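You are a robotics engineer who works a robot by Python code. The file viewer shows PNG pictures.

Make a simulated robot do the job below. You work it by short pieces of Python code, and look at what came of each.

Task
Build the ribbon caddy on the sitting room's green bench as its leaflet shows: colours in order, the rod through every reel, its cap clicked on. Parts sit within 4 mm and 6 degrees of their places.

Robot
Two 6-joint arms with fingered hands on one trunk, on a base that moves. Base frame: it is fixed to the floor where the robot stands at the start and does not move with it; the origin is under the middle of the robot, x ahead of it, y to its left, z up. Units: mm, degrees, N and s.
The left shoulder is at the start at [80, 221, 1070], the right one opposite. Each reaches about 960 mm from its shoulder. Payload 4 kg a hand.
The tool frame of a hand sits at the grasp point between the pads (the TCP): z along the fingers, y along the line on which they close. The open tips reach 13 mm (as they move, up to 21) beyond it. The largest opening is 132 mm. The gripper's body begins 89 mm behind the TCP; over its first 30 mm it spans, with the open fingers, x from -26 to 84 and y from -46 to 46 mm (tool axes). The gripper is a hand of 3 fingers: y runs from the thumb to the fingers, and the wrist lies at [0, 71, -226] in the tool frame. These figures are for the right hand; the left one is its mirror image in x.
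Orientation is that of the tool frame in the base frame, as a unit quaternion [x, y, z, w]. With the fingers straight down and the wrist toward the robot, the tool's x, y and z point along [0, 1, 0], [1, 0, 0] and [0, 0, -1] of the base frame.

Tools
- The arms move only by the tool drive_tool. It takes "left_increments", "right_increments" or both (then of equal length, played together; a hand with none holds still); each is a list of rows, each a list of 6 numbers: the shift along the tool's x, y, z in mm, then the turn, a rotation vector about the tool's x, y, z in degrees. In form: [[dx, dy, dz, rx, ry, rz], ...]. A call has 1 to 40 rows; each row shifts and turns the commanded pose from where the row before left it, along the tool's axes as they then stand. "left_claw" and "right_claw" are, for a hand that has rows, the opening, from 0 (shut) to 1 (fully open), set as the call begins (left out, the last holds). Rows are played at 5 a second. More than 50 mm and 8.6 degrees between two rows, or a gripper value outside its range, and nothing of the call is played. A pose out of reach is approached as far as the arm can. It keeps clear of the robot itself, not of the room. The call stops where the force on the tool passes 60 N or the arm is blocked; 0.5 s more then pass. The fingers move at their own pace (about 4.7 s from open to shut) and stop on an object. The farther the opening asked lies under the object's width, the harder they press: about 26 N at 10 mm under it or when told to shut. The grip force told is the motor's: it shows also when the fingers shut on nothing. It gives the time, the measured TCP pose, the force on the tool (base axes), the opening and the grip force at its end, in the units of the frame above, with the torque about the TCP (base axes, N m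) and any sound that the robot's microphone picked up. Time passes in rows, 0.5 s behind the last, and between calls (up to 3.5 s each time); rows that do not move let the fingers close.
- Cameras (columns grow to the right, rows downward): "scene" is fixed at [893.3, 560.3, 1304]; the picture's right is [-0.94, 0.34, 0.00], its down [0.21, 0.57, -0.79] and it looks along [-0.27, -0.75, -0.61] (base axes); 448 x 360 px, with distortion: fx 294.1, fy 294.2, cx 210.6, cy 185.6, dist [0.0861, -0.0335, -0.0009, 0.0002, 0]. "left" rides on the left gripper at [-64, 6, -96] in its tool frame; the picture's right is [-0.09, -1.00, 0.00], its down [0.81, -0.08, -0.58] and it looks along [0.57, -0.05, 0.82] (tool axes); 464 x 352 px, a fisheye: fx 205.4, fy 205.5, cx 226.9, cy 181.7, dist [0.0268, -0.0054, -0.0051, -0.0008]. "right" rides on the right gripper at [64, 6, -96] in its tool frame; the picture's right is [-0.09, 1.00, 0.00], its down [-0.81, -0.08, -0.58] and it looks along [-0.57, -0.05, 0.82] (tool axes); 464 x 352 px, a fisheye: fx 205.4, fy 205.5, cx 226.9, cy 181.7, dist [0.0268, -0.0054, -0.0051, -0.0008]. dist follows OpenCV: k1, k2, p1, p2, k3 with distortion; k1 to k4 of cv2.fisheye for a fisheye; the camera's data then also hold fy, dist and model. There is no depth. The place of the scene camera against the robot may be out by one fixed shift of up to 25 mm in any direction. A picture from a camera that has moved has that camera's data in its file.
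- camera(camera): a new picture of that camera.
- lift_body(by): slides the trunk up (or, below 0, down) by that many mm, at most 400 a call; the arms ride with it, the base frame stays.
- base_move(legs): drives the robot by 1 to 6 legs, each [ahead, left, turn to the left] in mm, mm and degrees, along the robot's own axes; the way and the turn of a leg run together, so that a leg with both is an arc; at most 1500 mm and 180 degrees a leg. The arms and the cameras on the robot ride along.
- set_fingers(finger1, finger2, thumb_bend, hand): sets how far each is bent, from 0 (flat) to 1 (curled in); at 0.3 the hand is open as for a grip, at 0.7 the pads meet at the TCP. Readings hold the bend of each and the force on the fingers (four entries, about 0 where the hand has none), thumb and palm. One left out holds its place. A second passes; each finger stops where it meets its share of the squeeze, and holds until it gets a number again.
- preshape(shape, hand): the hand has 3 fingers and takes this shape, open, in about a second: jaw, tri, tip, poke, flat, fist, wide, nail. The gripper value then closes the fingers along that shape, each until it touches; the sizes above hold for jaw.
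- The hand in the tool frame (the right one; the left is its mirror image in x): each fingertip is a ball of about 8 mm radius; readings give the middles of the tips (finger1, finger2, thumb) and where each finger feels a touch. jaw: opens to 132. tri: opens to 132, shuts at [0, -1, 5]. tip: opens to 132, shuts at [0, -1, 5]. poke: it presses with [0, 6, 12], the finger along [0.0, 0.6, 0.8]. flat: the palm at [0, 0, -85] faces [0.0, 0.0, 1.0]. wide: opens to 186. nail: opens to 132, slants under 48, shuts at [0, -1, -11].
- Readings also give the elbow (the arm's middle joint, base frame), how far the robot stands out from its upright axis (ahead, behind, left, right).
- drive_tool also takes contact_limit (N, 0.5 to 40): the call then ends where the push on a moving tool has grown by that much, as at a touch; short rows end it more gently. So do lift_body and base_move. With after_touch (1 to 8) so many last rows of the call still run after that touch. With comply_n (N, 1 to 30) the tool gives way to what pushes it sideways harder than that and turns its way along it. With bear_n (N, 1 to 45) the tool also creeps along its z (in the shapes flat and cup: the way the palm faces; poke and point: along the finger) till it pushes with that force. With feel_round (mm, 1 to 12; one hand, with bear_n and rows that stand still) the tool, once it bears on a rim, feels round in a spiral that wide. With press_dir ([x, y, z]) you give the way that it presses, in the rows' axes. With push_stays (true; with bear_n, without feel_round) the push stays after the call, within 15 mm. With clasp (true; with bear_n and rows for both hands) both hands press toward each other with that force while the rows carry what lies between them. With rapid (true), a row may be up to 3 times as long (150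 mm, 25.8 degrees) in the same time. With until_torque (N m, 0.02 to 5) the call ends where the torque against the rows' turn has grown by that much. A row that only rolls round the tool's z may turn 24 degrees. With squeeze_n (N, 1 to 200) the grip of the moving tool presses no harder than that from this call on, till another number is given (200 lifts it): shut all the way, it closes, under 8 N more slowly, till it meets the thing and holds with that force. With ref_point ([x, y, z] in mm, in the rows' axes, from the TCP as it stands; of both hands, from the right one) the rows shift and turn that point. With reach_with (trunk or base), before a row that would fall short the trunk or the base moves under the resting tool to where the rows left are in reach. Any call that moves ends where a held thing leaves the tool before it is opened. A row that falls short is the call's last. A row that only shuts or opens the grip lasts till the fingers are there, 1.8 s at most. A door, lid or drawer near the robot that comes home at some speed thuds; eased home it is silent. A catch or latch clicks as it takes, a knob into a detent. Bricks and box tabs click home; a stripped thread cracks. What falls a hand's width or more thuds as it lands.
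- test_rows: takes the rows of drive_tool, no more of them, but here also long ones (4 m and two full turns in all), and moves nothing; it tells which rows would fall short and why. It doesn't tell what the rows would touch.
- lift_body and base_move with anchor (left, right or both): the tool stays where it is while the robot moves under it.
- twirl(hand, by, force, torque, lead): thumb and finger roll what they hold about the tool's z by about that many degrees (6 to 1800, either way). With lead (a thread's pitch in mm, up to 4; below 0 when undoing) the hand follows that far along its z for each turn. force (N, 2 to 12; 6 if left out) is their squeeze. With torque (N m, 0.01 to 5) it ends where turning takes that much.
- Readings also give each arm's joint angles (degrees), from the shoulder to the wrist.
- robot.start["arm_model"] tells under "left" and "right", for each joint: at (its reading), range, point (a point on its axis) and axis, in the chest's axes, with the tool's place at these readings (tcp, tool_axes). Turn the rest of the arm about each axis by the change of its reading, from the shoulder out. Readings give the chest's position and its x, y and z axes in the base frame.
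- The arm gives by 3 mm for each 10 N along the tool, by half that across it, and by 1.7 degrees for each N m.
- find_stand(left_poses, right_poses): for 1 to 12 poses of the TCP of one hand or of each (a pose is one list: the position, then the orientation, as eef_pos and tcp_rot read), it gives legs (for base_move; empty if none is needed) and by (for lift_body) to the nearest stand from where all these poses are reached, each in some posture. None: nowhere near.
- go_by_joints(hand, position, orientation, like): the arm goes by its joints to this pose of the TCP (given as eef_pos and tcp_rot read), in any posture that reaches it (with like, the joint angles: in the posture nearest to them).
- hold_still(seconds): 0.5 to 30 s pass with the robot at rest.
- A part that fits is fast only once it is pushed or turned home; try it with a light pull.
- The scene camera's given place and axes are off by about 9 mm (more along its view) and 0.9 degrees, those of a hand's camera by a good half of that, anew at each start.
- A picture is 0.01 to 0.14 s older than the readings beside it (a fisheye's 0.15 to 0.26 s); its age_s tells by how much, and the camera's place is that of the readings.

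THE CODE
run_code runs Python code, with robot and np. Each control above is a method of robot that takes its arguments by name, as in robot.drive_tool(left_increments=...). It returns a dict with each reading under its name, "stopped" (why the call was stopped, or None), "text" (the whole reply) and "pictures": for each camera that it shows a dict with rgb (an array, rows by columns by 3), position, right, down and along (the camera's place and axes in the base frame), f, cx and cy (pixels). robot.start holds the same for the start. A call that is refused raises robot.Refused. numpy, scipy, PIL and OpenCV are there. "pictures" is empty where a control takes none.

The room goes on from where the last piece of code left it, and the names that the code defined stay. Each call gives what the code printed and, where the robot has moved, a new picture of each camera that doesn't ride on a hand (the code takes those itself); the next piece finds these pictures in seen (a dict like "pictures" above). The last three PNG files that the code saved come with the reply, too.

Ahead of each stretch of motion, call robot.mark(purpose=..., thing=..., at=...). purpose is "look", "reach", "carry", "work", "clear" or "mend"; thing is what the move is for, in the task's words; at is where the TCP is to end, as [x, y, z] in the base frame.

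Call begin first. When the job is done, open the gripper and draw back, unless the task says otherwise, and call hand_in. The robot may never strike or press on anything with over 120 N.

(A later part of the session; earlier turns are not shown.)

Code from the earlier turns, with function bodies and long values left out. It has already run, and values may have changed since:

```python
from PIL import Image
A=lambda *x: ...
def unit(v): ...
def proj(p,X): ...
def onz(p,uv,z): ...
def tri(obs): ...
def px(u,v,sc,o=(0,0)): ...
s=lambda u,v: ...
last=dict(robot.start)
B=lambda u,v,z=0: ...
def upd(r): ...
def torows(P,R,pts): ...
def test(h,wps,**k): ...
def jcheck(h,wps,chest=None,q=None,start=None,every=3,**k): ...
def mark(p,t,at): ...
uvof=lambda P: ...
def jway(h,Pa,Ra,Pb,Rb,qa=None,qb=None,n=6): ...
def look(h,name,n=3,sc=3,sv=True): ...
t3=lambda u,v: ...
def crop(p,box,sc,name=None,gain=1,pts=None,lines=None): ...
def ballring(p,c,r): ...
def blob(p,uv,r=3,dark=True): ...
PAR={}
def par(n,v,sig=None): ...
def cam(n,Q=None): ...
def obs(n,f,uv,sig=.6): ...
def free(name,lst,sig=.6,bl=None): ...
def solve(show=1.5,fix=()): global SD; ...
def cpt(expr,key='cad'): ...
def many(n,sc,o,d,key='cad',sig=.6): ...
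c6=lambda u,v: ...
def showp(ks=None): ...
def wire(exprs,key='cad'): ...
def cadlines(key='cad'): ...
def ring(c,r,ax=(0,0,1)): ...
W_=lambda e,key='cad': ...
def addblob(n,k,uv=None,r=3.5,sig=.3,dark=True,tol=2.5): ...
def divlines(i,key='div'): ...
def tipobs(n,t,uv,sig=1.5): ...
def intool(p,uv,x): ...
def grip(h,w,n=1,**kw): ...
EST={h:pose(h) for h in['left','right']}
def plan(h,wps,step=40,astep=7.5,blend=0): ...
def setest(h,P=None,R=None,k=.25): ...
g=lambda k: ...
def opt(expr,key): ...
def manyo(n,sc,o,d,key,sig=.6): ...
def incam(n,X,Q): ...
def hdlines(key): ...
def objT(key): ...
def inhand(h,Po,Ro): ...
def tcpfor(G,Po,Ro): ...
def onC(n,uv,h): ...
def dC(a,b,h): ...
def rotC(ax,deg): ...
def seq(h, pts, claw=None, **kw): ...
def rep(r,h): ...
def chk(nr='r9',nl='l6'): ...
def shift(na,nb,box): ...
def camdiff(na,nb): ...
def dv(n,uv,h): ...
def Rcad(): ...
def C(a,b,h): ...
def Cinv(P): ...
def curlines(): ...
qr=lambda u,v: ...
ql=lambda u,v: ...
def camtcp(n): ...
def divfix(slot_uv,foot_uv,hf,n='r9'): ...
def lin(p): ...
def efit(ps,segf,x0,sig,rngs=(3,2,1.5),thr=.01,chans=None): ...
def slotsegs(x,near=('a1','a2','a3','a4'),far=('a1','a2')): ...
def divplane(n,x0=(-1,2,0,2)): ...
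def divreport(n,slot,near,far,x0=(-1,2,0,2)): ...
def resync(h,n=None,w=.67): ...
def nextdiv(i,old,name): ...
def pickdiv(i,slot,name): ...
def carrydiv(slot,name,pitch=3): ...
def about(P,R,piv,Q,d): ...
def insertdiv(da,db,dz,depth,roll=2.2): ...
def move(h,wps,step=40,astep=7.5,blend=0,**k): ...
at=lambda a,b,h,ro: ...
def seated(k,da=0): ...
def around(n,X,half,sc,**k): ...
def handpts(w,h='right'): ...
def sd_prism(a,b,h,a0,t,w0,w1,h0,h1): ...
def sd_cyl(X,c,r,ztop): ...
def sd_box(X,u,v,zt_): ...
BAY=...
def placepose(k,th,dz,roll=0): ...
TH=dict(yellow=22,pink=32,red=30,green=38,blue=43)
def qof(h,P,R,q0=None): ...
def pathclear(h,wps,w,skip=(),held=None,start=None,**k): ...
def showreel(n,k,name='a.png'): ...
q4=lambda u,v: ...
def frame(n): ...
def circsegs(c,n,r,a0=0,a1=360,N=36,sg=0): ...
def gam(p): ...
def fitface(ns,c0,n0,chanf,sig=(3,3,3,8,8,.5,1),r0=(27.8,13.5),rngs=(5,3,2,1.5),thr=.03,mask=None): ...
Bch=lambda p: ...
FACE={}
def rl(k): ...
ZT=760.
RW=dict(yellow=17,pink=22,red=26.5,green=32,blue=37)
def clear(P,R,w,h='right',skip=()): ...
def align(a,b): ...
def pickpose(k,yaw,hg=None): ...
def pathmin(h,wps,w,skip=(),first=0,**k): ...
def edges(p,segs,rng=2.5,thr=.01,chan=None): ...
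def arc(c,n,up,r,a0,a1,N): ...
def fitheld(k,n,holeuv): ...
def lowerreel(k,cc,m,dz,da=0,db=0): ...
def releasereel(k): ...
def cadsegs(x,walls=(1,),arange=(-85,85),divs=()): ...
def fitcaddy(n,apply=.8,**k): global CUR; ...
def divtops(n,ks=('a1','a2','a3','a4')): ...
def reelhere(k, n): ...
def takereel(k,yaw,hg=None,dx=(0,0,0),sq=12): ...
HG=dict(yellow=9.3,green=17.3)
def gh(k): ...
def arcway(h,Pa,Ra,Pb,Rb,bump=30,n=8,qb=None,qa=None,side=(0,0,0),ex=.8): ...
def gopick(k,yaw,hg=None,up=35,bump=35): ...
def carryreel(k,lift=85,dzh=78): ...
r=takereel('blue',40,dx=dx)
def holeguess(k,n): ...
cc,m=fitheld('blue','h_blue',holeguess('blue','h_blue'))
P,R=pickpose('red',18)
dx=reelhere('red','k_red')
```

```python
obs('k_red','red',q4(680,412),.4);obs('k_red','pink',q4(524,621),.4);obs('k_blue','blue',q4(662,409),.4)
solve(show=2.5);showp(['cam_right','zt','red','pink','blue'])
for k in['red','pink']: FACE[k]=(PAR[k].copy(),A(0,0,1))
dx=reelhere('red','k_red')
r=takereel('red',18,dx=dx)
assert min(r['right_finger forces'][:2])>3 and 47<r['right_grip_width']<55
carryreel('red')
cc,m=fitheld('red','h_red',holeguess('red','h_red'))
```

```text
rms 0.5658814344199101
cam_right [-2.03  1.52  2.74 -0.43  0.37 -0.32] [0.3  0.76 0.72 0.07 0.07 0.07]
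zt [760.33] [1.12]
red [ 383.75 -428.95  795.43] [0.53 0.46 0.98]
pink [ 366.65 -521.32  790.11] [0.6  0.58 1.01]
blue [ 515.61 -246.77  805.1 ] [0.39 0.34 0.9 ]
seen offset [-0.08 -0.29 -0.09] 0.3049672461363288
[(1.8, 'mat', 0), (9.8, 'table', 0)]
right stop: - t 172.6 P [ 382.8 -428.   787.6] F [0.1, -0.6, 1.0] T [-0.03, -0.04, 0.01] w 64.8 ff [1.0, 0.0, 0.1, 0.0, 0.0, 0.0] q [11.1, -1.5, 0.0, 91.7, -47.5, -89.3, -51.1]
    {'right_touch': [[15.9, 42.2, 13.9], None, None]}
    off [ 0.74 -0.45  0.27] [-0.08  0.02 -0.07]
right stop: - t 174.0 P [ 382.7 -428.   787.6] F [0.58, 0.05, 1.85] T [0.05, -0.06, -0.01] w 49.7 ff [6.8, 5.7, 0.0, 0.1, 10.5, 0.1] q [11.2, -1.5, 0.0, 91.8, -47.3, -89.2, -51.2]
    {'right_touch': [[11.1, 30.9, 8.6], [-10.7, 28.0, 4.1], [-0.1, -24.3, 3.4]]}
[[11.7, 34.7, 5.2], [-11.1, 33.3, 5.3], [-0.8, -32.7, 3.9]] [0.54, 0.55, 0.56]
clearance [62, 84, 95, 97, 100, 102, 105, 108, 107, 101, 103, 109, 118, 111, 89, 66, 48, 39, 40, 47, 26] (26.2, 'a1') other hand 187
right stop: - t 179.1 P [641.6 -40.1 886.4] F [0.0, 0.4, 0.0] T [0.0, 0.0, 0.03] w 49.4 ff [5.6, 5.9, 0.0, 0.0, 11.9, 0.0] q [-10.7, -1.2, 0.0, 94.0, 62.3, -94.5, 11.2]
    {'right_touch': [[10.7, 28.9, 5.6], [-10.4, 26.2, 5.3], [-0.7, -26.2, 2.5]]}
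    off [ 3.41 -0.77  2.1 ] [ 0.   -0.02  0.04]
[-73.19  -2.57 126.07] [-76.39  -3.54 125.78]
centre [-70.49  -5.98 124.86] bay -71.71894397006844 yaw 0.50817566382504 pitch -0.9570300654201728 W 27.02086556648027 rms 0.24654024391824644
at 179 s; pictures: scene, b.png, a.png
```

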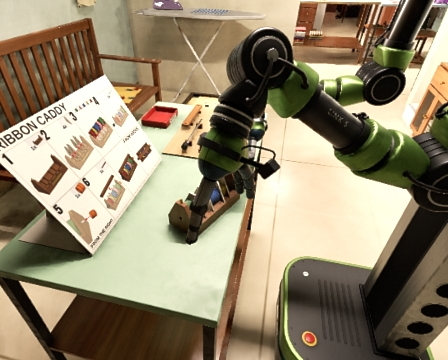

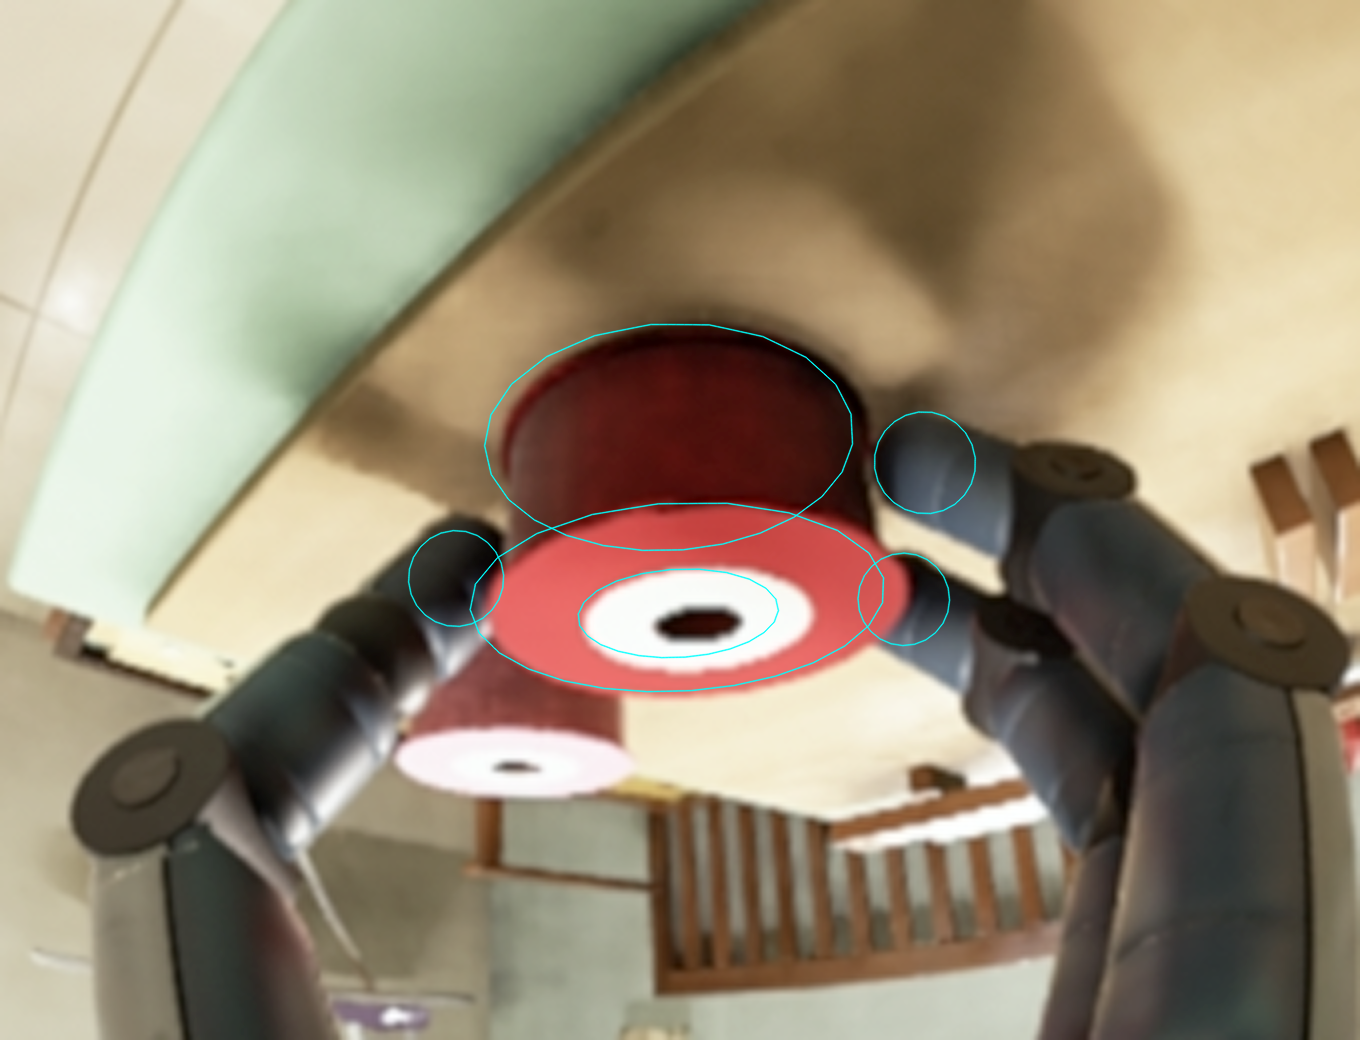

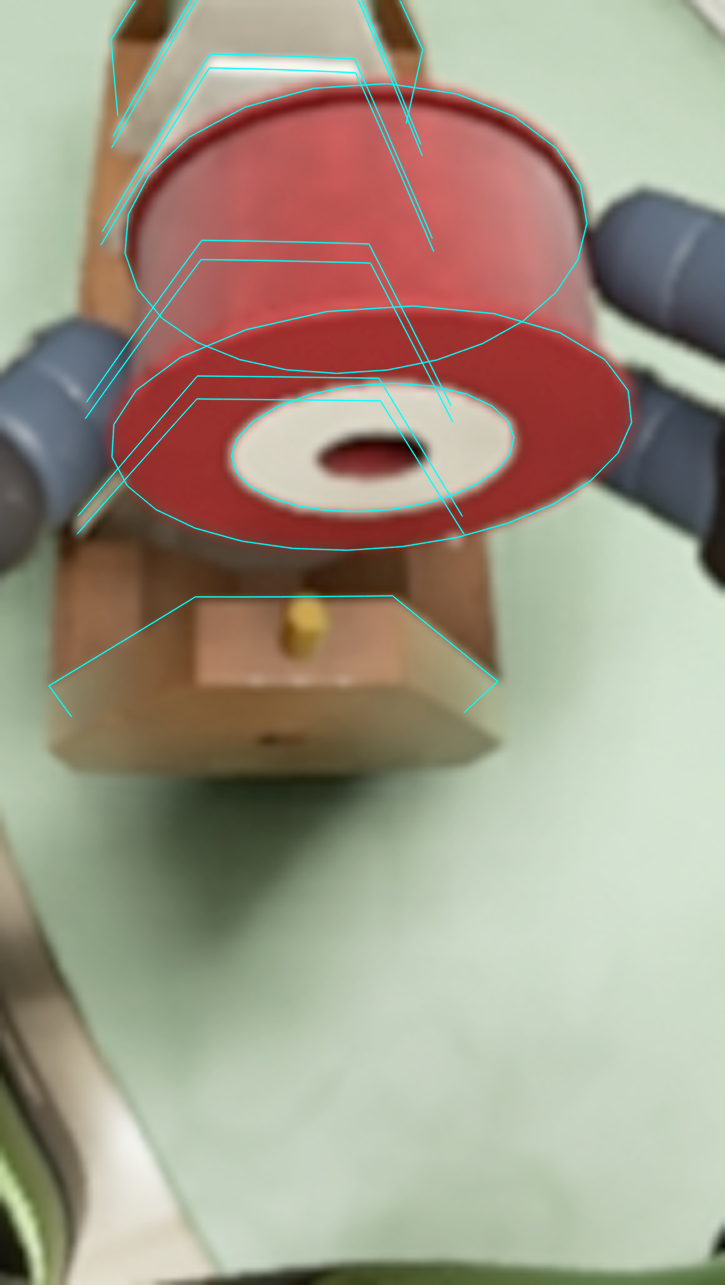

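```python
lowerreel('red',cc,m,15,-.4,-.7)
```

```text
[(-1.4, 'wall-1', 26), (5.7, 'a1', 0), (13.4, 'base', 48)] [(4.0, 'wall-1', 25), (11.0, 'a1', 0), (12.3, 'base', 48)]
right stop: stopped in row 15 (right hand): the force on the tool changed by as much as was asked; the t 182.8 P [634.  -35.2 824. ] F [1.8, -0.7, -0.9] T [0.01, -0.01, 0.05] w 49.4 ff [6.1, 6.4, 0.0, 0.1, 11.3, 0.1] q [-10.9, -1.2, 0.0, 83.0, 62.9, -88.9, 1.4]
    {'right_touch': [[11.3, 29.3, 5.2], [-11.1, 28.2, 3.6], [0.1, -25.8, 2.9]]}
reel above seat by 18.813850208637632
at 183 s; pictures: scene, a.png
```

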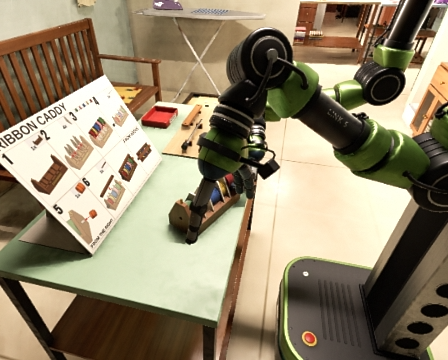

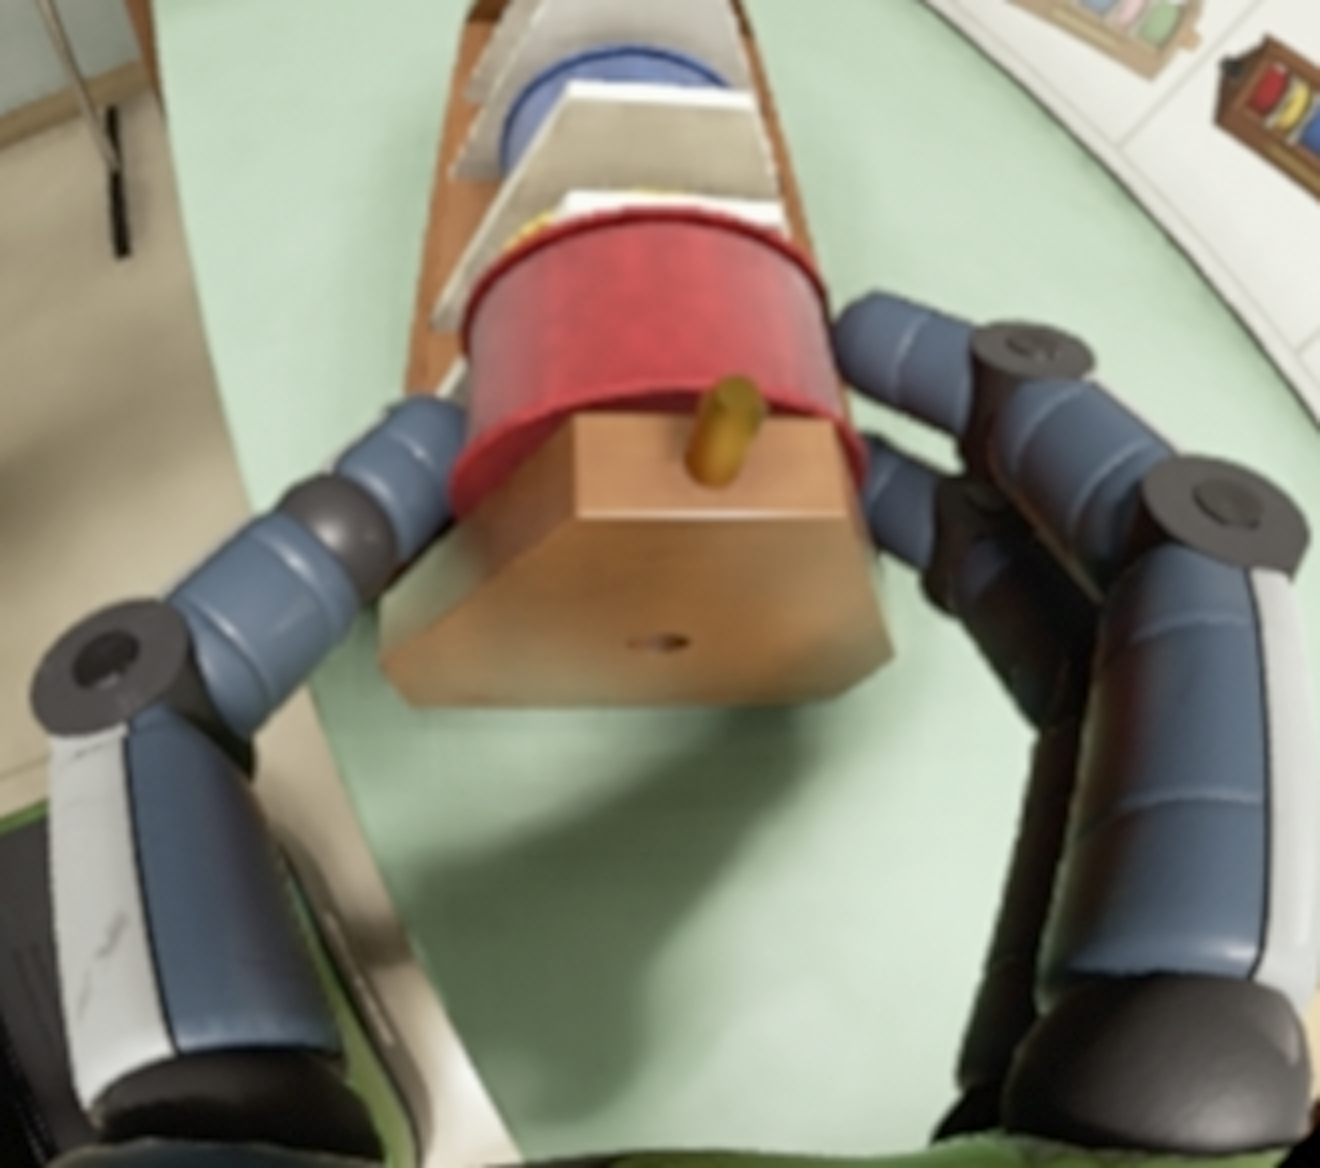

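```python
releasereel('red');fitcaddy('u_red',walls=(-1,),arange=(-85,-10),apply=.6)
TH['pink']=27
P,R=pickpose('pink',5);print(gh('pink'),clear(P,R,70,skip=('pink',))[:3])
gopick('pink',5,up=38,bump=25);dx=reelhere('pink','k_pink')
```

```text
right stop: - t 185.7 P [633.4 -34.5 896.9] F [-0.5, -0.3, -1.2] T [-0.02, -0.03, 0.02] w 66.9 ff [0.0, 0.0, 0.0, 0.1, 0.1, 0.0] q [-10.9, -3.0, 0.0, 97.3, 63.3, -94.5, 12.7]
caddy shift [-1.05  0.73 -0.04  2.  ] 0.22835792664932664 86
14.747885996874562 [(1.5, 'mat', 0), (9.5, 'table', 0), (91.5, 'rod', 12)]
clearance [31, 33, 55, 84, 110, 103, 94, 96, 101, 101, 100, 101, 99, 84, 80, 78, 52, 19] (19.7, 'pink') other hand 212
right stop: - t 190.1 P [ 369.6 -521.8  826.9] F [-1.0, 0.0, 0.7] T [0.01, 0.01, -0.01] w 69.1 ff [0.1, 0.0, 0.0, 0.0, 0.0, 0.0] q [19.8, 12.1, 0.0, 82.2, -47.0, -95.7, -51.9]
    off [ 2.63 -2.56  2.04] [ 0.17 -0.1   0.11]
seen offset [ 1.39  1.28 -0.44] 0.32416072057281015
at 190 s; pictures: scene, b.png, a.png
```

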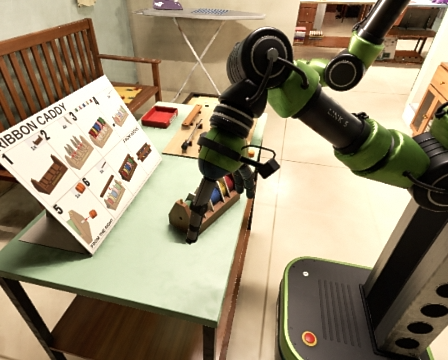

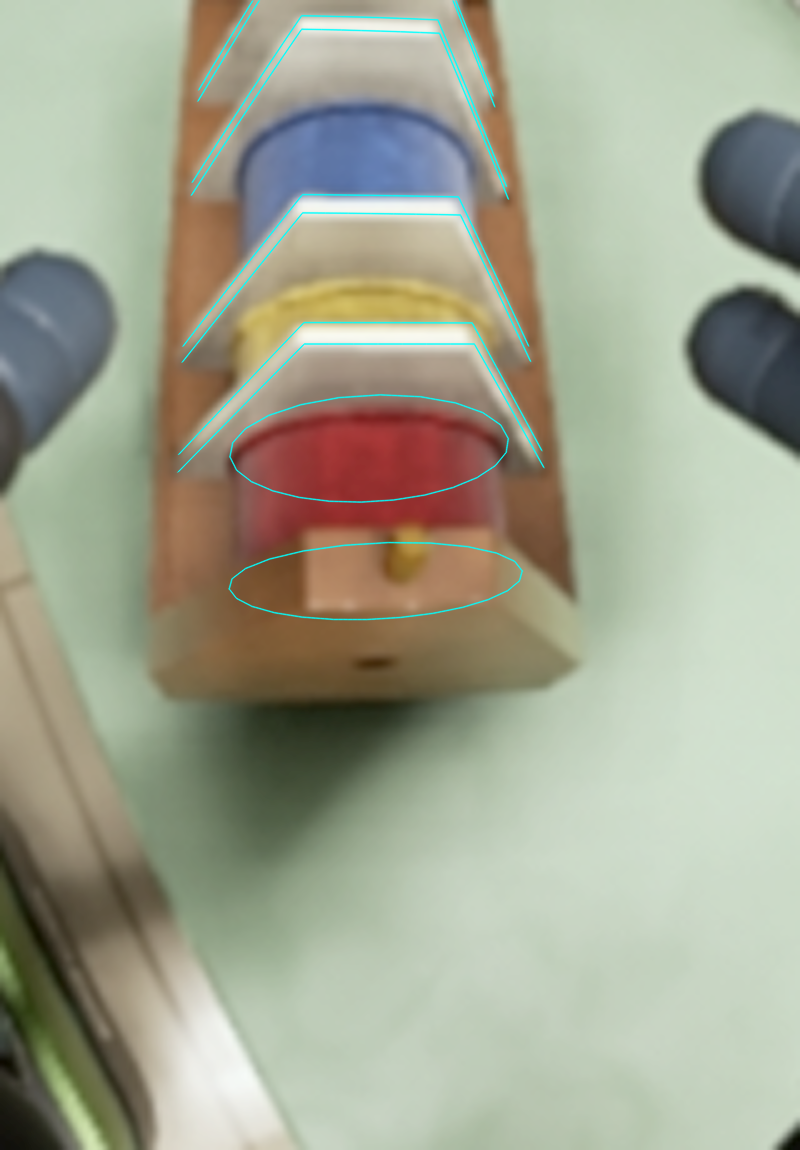

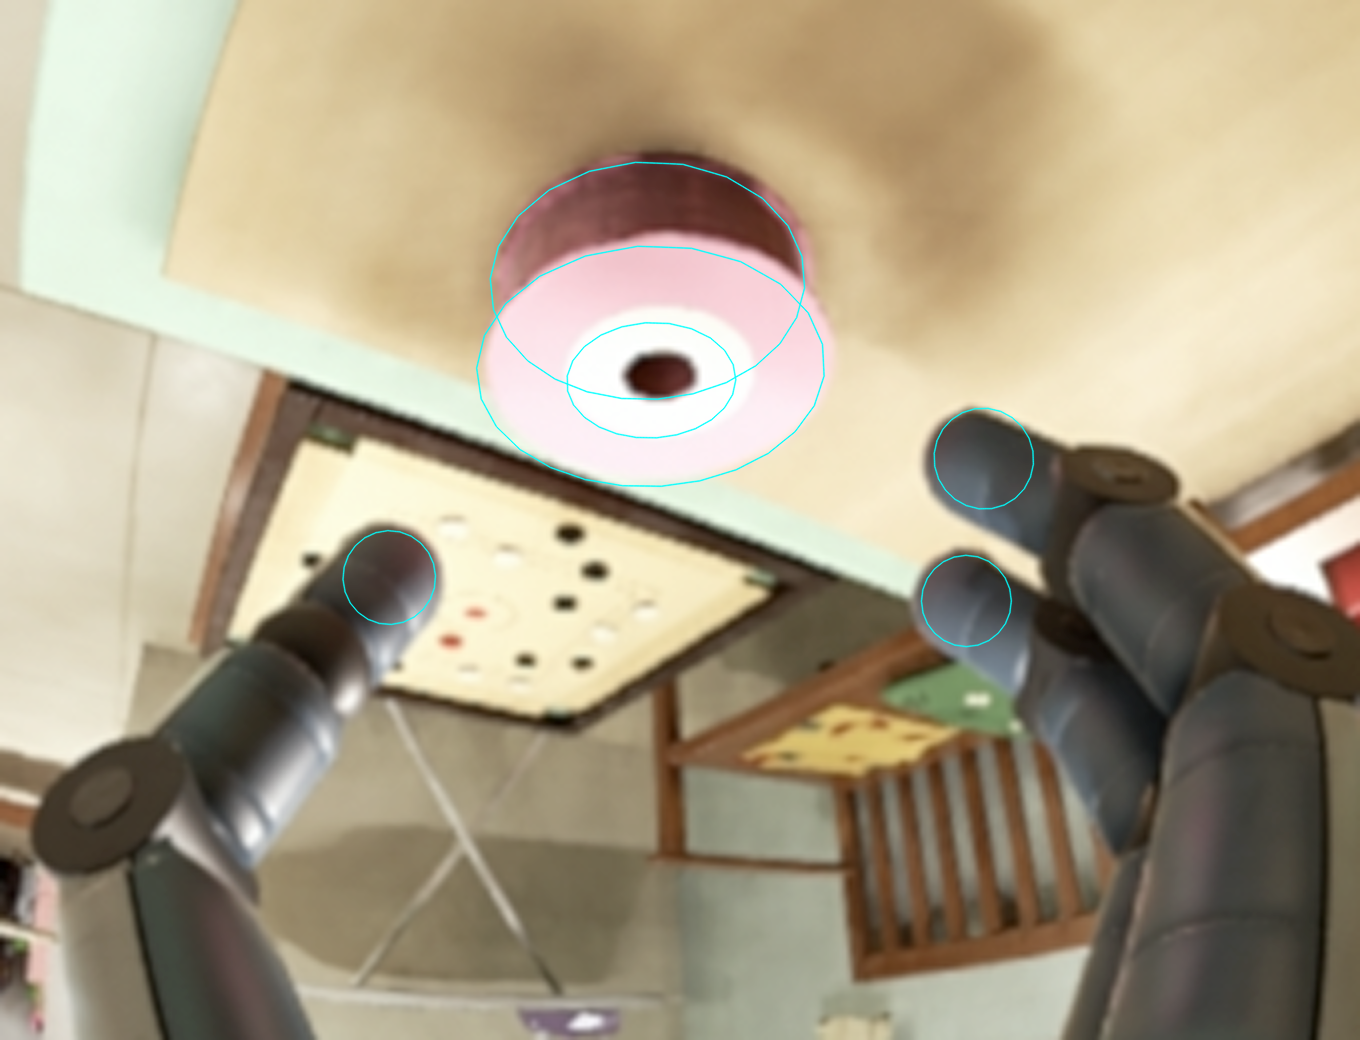

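```python
r=takereel('pink',5,14.3,dx=dx*.8)
```

```text
[(1.0, 'mat', 0), (9.0, 'table', 0)]
right stop: - t 191.4 P [ 364.8 -518.9  788.5] F [0.7, 0.0, 1.7] T [0.0, -0.08, -0.01] w 65.9 ff [1.9, 0.0, 0.1, 0.1, 0.0, 0.0] q [19.9, 11.6, 0.0, 76.2, -47.0, -91.0, -47.1]
    {'right_touch': [[15.9, 42.1, 14.3], None, None]}
    off [-1.79 -0.56  2.08] [-0.27  0.12  0.05]
right stop: - t 193.3 P [ 364.8 -518.8  788.3] F [0.75, 0.07, 2.52] T [0.04, -0.07, -0.01] w 49.8 ff [7.2, 5.2, 0.0, 0.1, 10.2, 0.0] q [20.0, 11.6, 0.0, 76.2, -46.9, -91.0, -47.1]
    {'right_touch': [[12.1, 30.1, 8.9], [-9.8, 27.5, 4.5], [0.2, -26.9, 3.3]]}
[[12.4, 33.7, 5.0], [-12.0, 32.6, 5.3], [0.0, -31.2, 2.9]] [0.55, 0.55, 0.55]
at 193 s; pictures: scene, b.png
```

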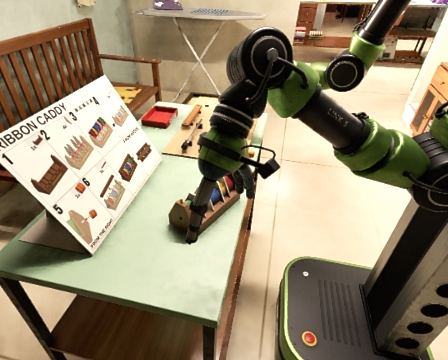

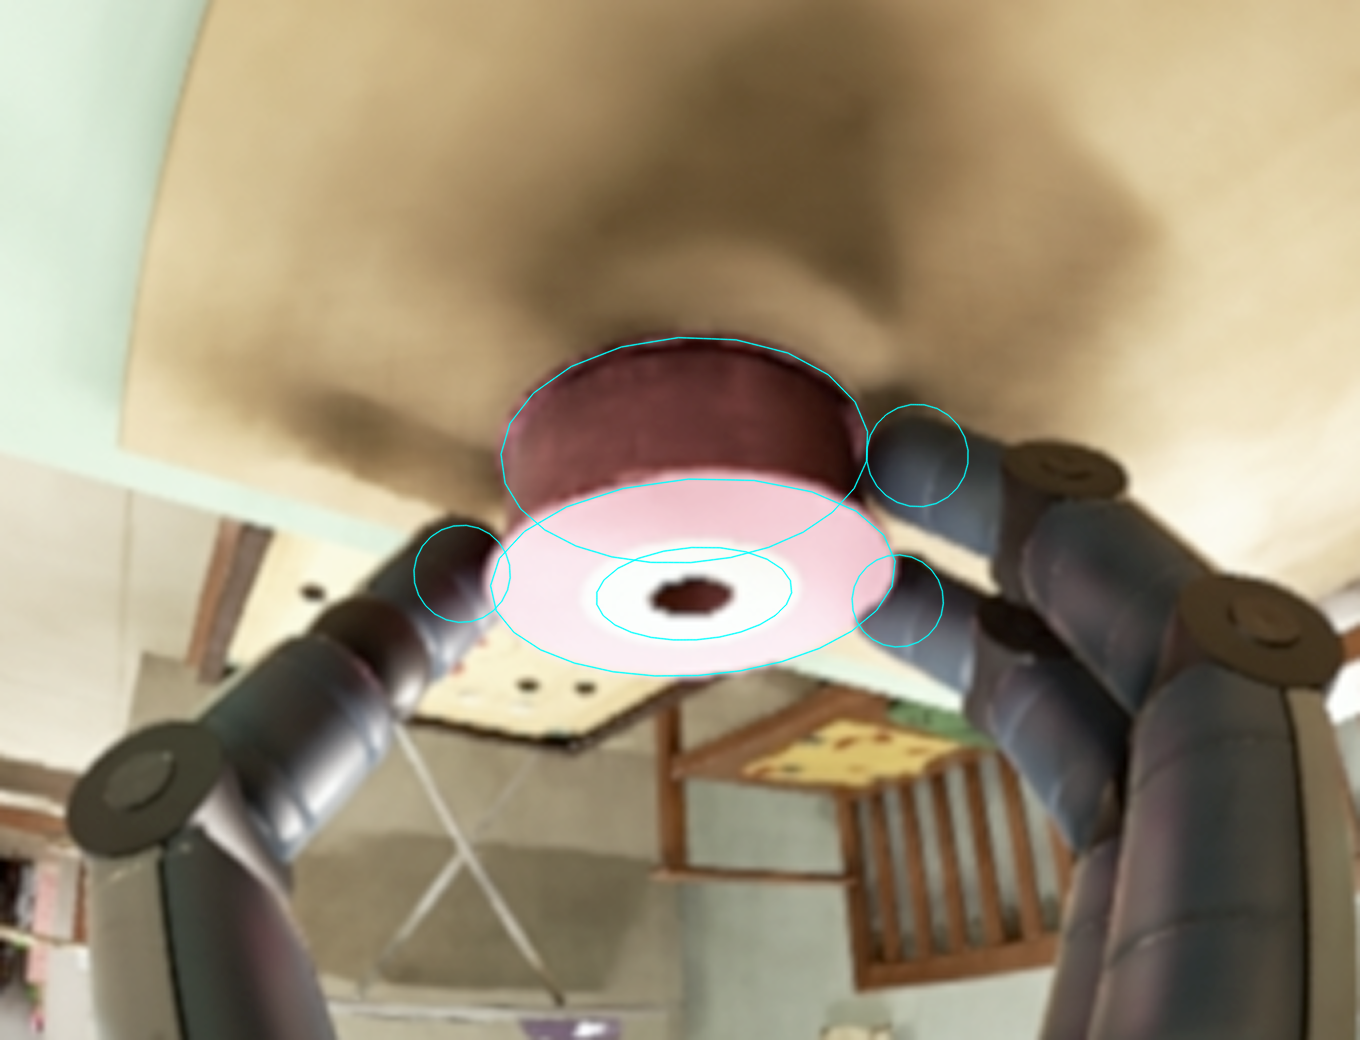

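```python
HG['pink']=15.7
carryreel('pink')
cc,m=fitheld('pink','h_pink',holeguess('pink','h_pink'));print(divtops('h_pink',('a1','a2','a3')))
look('left','l8',n=4,sv=False);crop(cam('l8'),(100,150,220,270),7,'c.png',1.4,lines=[ring(cc+m*11,27.8,m),ring(cc-m*11,27.8,m)]+curlines()[:2]+seated('a4')+seated('a3'));
```

```text
clearance [63, 85, 94, 96, 98, 101, 103, 105, 107, 109, 110, 109, 112, 117, 99, 68, 43, 35, 38, 46, 50, 49, 25] (25.1, 'a3') other hand 120
right stop: - t 198.8 P [723.7  17.1 885.4] F [-0.6, -0.6, 0.0] T [0.02, 0.05, -0.01] w 49.7 ff [5.7, 5.4, 0.0, 0.0, 11.4, 0.1] q [-21.8, 8.7, 0.0, 81.6, 62.6, -83.3, 13.5]
    {'right_touch': [[10.5, 27.3, 5.9], [-9.8, 26.0, 3.8], [0.7, -25.9, 2.8]]}
    off [-3.12  1.38  1.17] [-0.11 -0.02 -0.08]
[ 27.34   2.68 125.07] [ 27.3    3.1  125.61]
centre [ 34.7    0.93 122.89] bay 33.28275989084394 yaw 0.44968013255881245 pitch -1.2513403568984762 W 20.995274645878222 rms 0.2398073701114524
{'a1': 0.2, 'a2': 0.4, 'a3': 0.6}
at 199 s; pictures: scene, a.png, c.png
```

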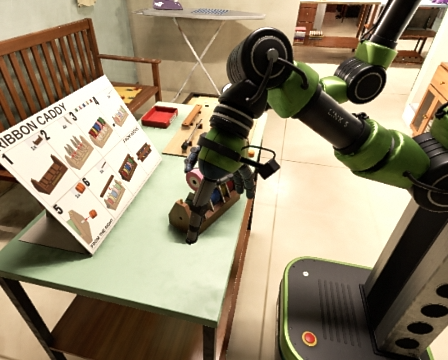

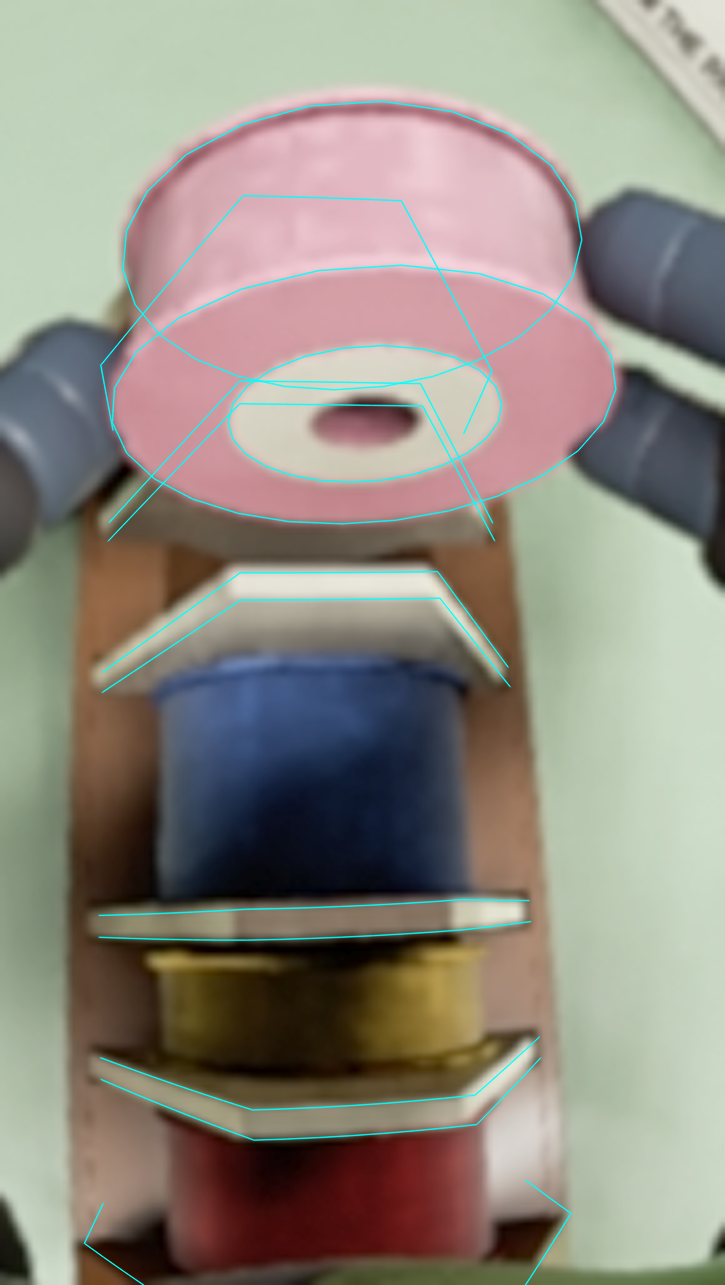

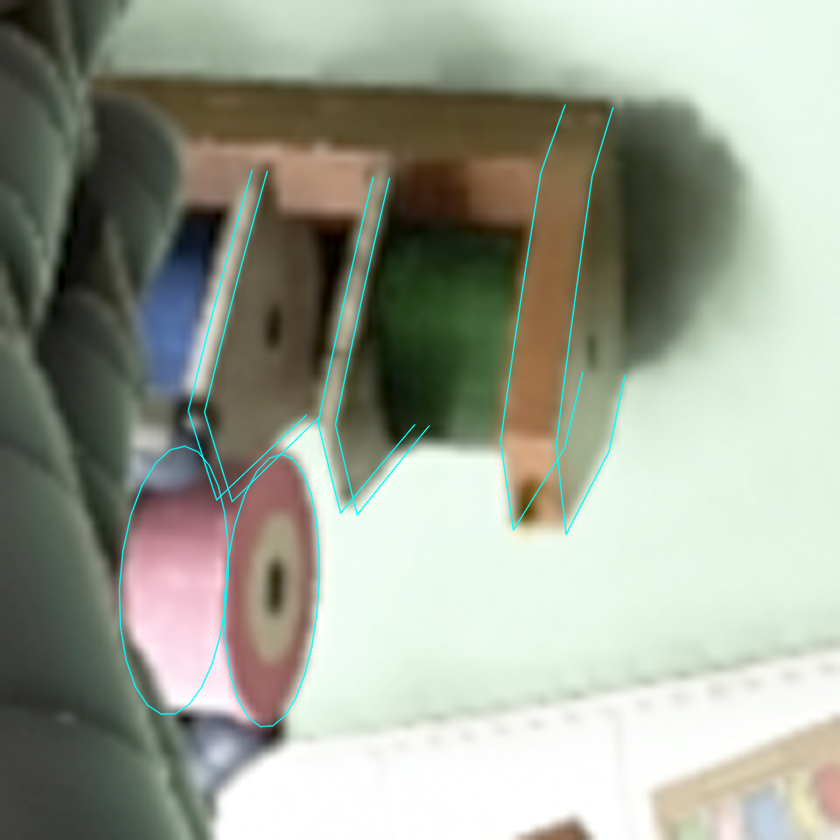

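```python
m2=rotC((0,1,0),-2.2)@m;print(np.degrees((m2@Rcad())[1:]))
P,R=EST['right'];Q=align(m2,dC(1,0,0))
for dz in(20,23,26,29): print(dz,clear(*about(P,R,cc,Q,C(BAY['pink'],0,43.8+dz)-cc),52)[:2])
dz=next(d for d in range(18,40) if clear(*about(P,R,cc,Q,C(BAY['pink'],0,43.8+d)-cc),52)[0][0]>2)
lowerreel('pink',cc,m2,dz,.3,.8)
```

```text
[0.45 0.95]
20 [(-2.5, 'pin-1', 182), (1.0, 'a3', 24)]
23 [(0.3, 'pin-1', 182), (2.0, 'a3', 24)]
26 [(3.0, 'a3', 24), (3.2, 'pin-1', 182)]
29 [(4.1, 'a3', 24), (6.1, 'pin-1', 182)]
[(2.2, 'a3', 24), (2.3, 'pin-1', 182), (3.9, 'a1', 79)] [(2.3, 'pin-1', 182), (3.9, 'a1', 79), (8.4, 'a3', 24)]
right stop: - t 201.8 P [725.2  16.6 827.7] F [0.1, 0.0, -0.2] T [0.0, 0.03, 0.0] w 49.7 ff [5.7, 5.4, 0.0, 0.0, 11.4, 0.2] q [-22.0, 10.5, 0.0, 70.3, 63.1, -78.6, 5.8]
    {'right_touch': [[10.3, 28.0, 6.6], [-10.4, 27.6, 4.8], [-0.2, -26.2, 3.0]]}
reel above seat by 21.387357673462134
at 202 s; pictures: scene, a.png
```

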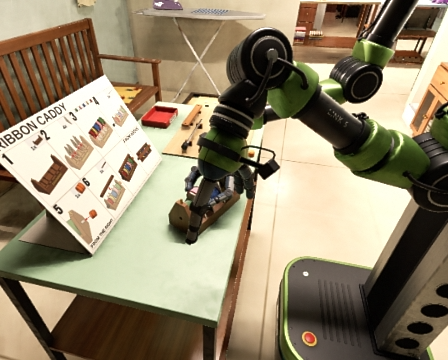

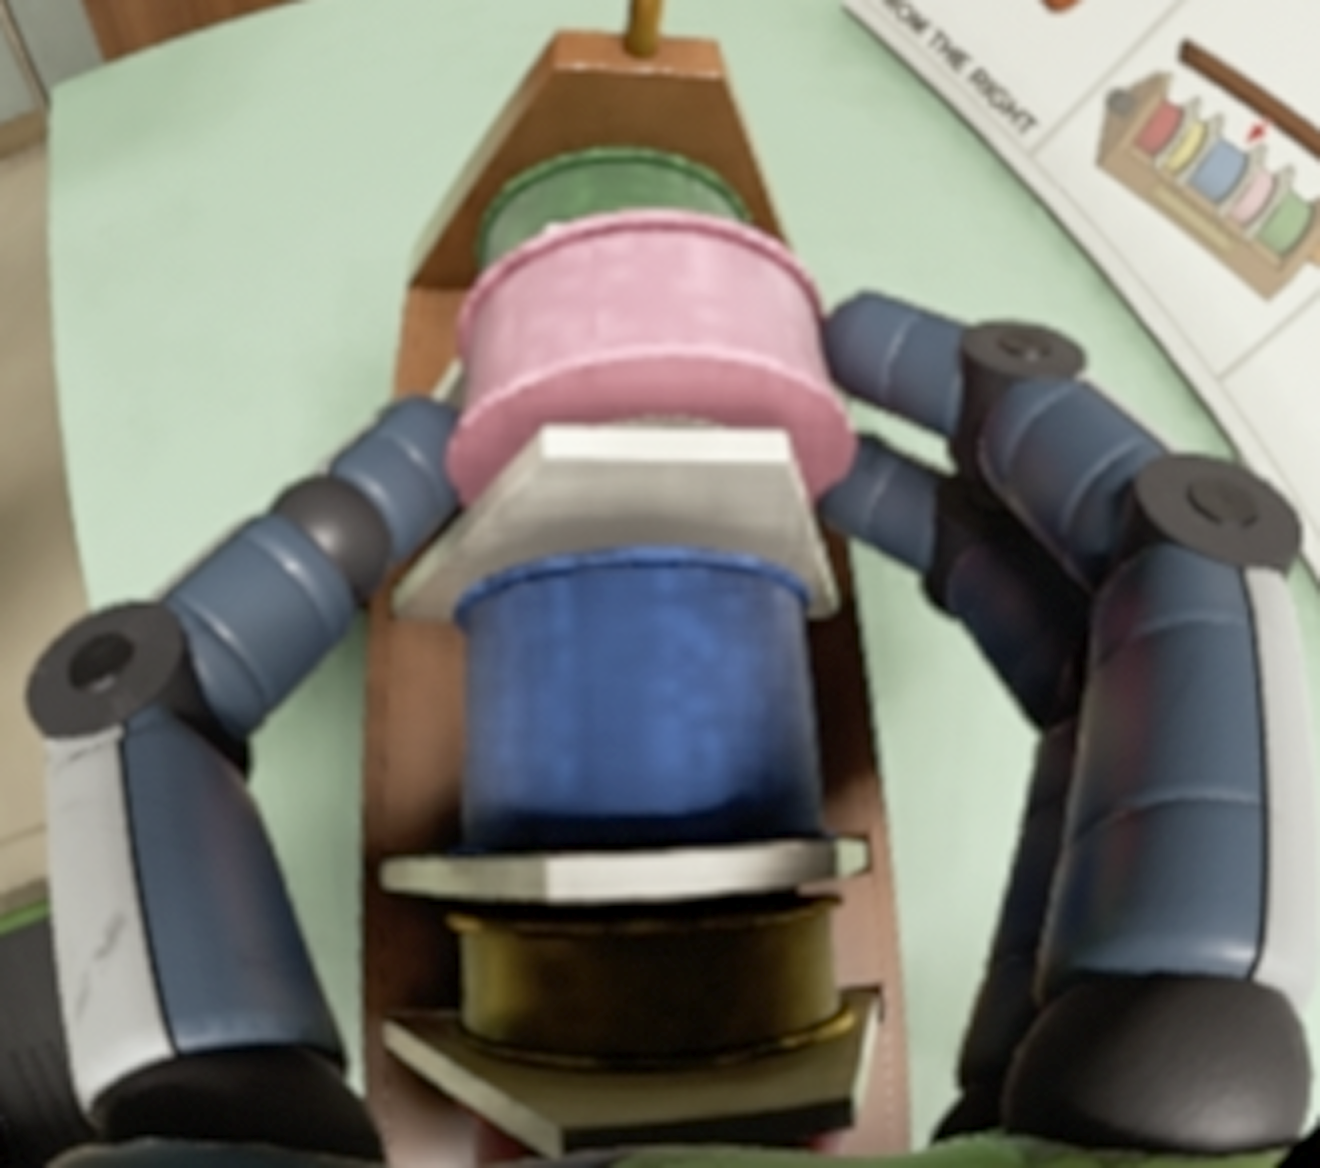

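```python
releasereel('pink');print(divtops('u_pink'),last['chest position'])
free('rodtip',[('r3',c6(1286,263)),('r4',t3(1261,187)),('r11',t3(1170,150)),('p3',t3(849,111))],.6)
free('rodneck',[('r3',c6(403,181)),('r4',t3(653,111)),('r5',t3(647,103)),('r11',t3(441,146)),('p3',t3(162,250))],.7)
solve(show=2.5);showp(['rodtip','rodneck','cam_right','zt'])
d=PAR['rodtip']-PAR['rodneck'];print(np.linalg.norm(d),np.degrees(np.arctan2(d[1],d[0])),d[2])
def rodlines(nk,d,Lr=211,kl=24,kr=10): return [ring(nk,kr,d),ring(nk-d*kl,kr,d),ring(nk+d*(Lr-4),3,d),ring(nk+d*60,3,d),[nk,nk+d*Lr]]
RL=rodlines(PAR['rodneck'],unit(d),np.linalg.norm(d))
ims=[around(n,PAR['rodneck']-unit(d)*8,34,7,gain=1.5,lines=RL) for n in['r5','g1','k_blue']]+[around(n,PAR['rodtip'],17,14,gain=1.1,lines=RL[2:3]) for n in['p3','g3','g2']]
Image.fromarray(np.vstack([np.hstack(ims[:3]),np.hstack(ims[3:])])).save('a.png')
```

```text
right stop: - t 204.7 P [726.2  13.4 899.3] F [0.1, -0.2, 0.0] T [0.0, 0.02, -0.05] w 66.2 ff [0.0, 0.0, 0.0, 0.0, 0.1, 0.0] q [-21.7, 8.8, 0.0, 84.7, 61.3, -84.9, 17.1]
{'a1': 0.3, 'a2': 0.5, 'a3': 0.9, 'a4': 0.9} [204.6, 181.0, 1400.5]
rms 0.5645660150574768
rodtip [ 546.18 -489.9   789.14] [0.61 0.81 1.5 ]
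rodneck [ 665.62 -315.46  788.19] [0.46 0.42 1.46]
cam_right [-2.03  1.52  2.73 -0.43  0.37 -0.32] [0.3  0.76 0.72 0.07 0.06 0.07]
zt [760.36] [1.12]
211.41170258290563 -124.39926005060234 0.9545995943059324
at 205 s; pictures: scene, b.png, a.png
```

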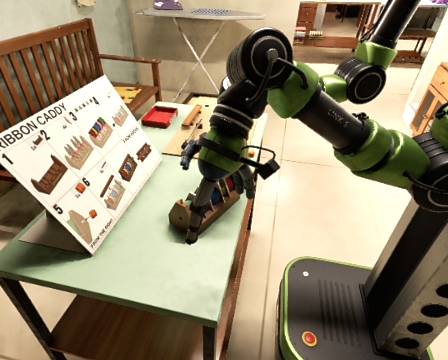

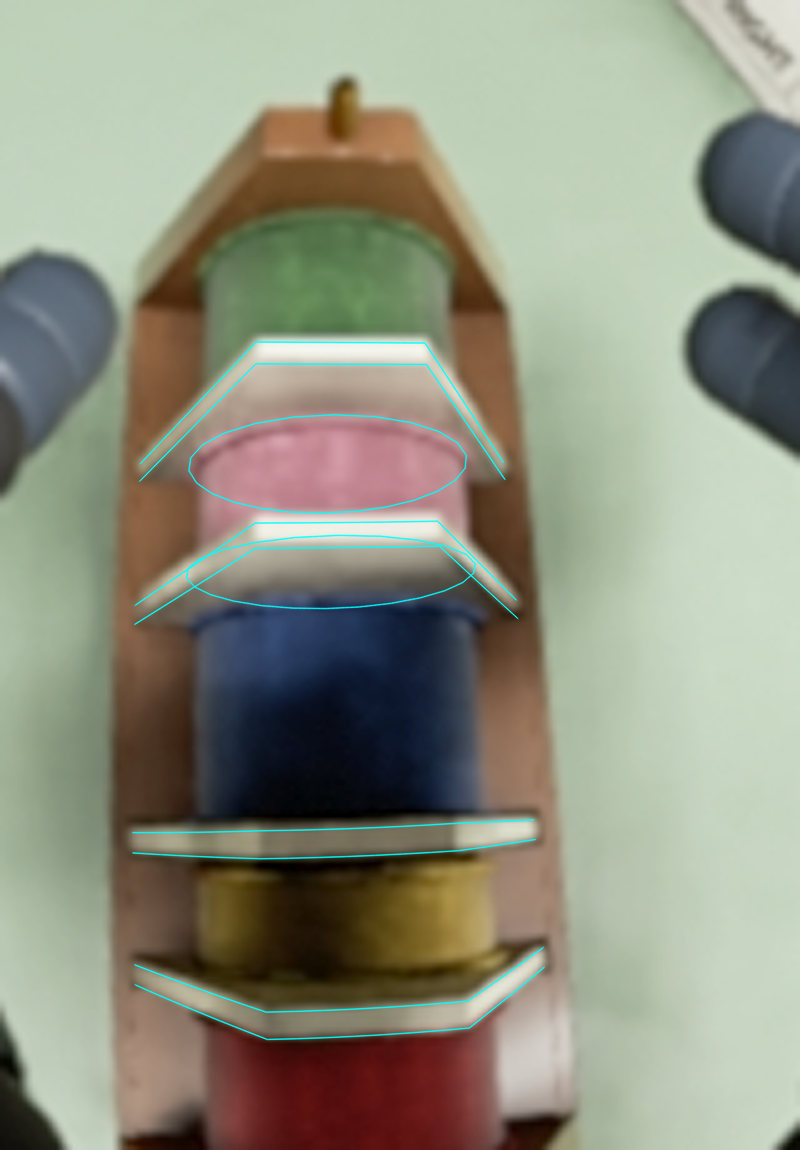

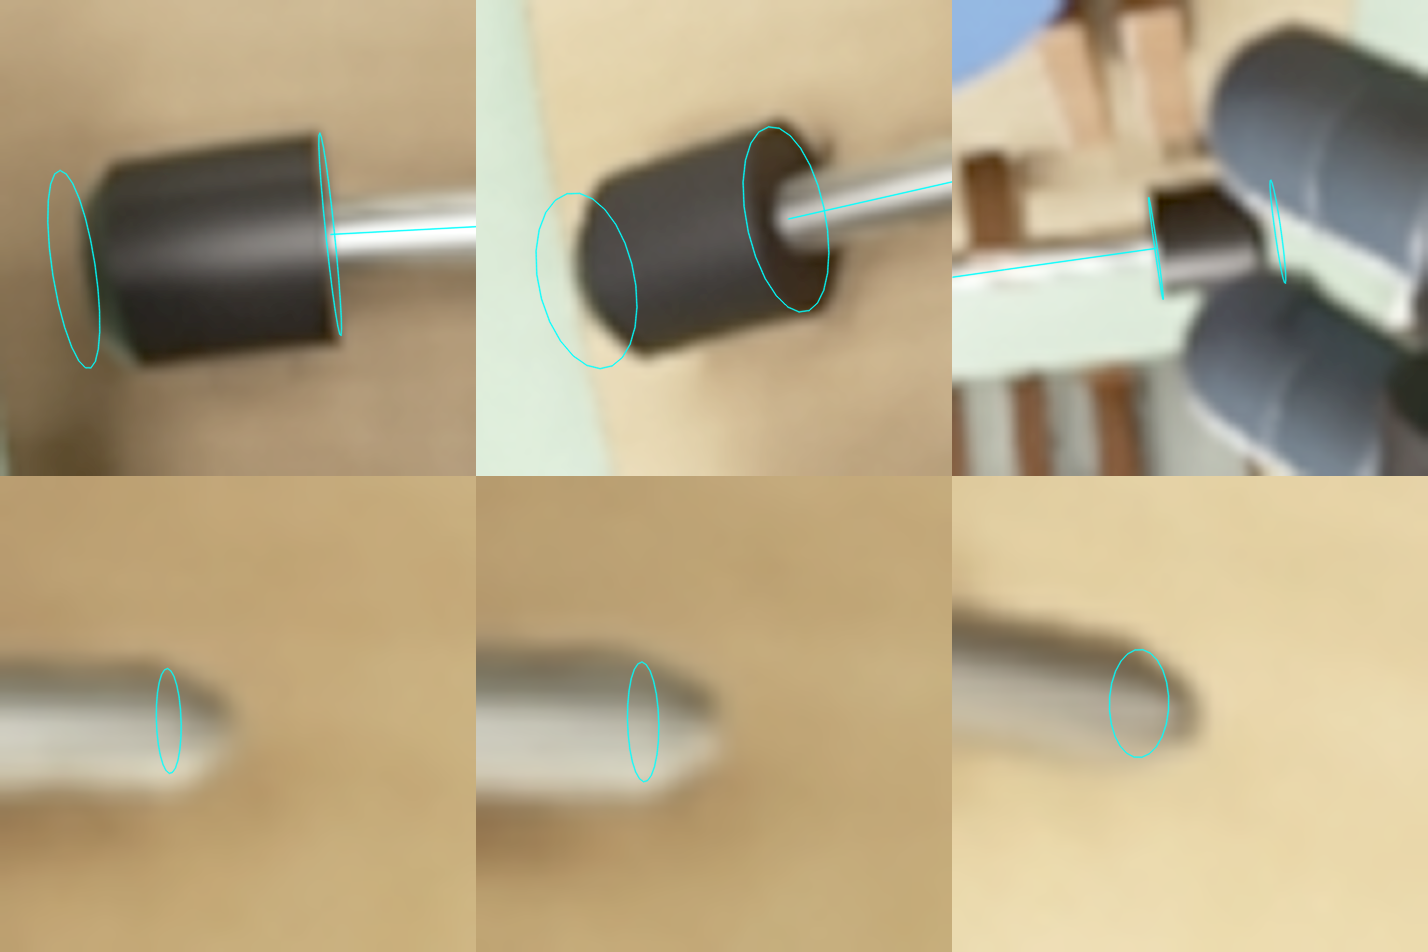

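```python
qg=lambda u,v:px(u,v,7,(75,50))
free('captop',[('g_blue',q4(419,270)),('k_green',qg(143,417)),('g_green',q4(104,438)),('r3',c6(553,1056))],.8)
solve(show=2.5);showp(['captop','zt'])
ct=PAR['captop'];CAP=np.r_[ct[:2],ZT]
CL=[ring(ct,7),ring(ct-A(0,0,3),11),ring(np.r_[ct[:2],g('zt')],11)]
ims=[around('g_blue',ct-A(0,0,9),50,5,lines=CL),around('g_green',ct-A(0,0,9),25,10,lines=CL),around('k_green',ct-A(0,0,9),25,10,lines=CL)]
Image.fromarray(np.hstack(ims)).save('a.png')
print('rack foot',onz(cam('l1'),[t3(1090,374),t3(1215,435)],10),onz(cam('l0'),[t3(540,780),t3(650,730)],10),onz(cam('h_yellow'),[t3(313,345),t3(319,460),t3(38,465),t3(5,590)],10))
print('round foot',onz(cam('l0'),t3(1235,965),10),onz(cam('r6'),t3(843,768),10))
print('bar hole1',tri([(cam('r3'),c6(1106,13)),(cam('s0'),s(455,300))]),'hole2',onz(cam('s0'),s(571,139),795))
print(Cinv(ct),uvof(ct),uvof(PAR['rodneck']))
```

```text
rms 0.5613470776976329
captop [ 461.06 -212.03  778.4 ] [0.56 1.12 1.08]
zt [760.66] [1.09]
rack foot [[ 982.63 1014.03   10.  ]
 [1242.72 1402.34   10.  ]] [[1248.53 1408.9    10.  ]
 [ 975.78 1012.03   10.  ]] [[1247.93 1392.7    10.  ]
 [ 981.23 1001.95   10.  ]
 [ 427.41 1926.22   10.  ]
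 [ 162.15 1562.8    10.  ]]
round foot [-263.74 1060.08   10.  ] [-296.43 1053.89   10.  ]
bar hole1 (array([ 619.36, -473.26,  790.28]), [0.0, 0.0]) hole2 [ 519.05 -614.41  795.  ]
[-316.42  -54.9    17.73] [601.59  12.76 778.4 ] [574.29 240.28 788.48]
at 205 s; pictures: a.png
```

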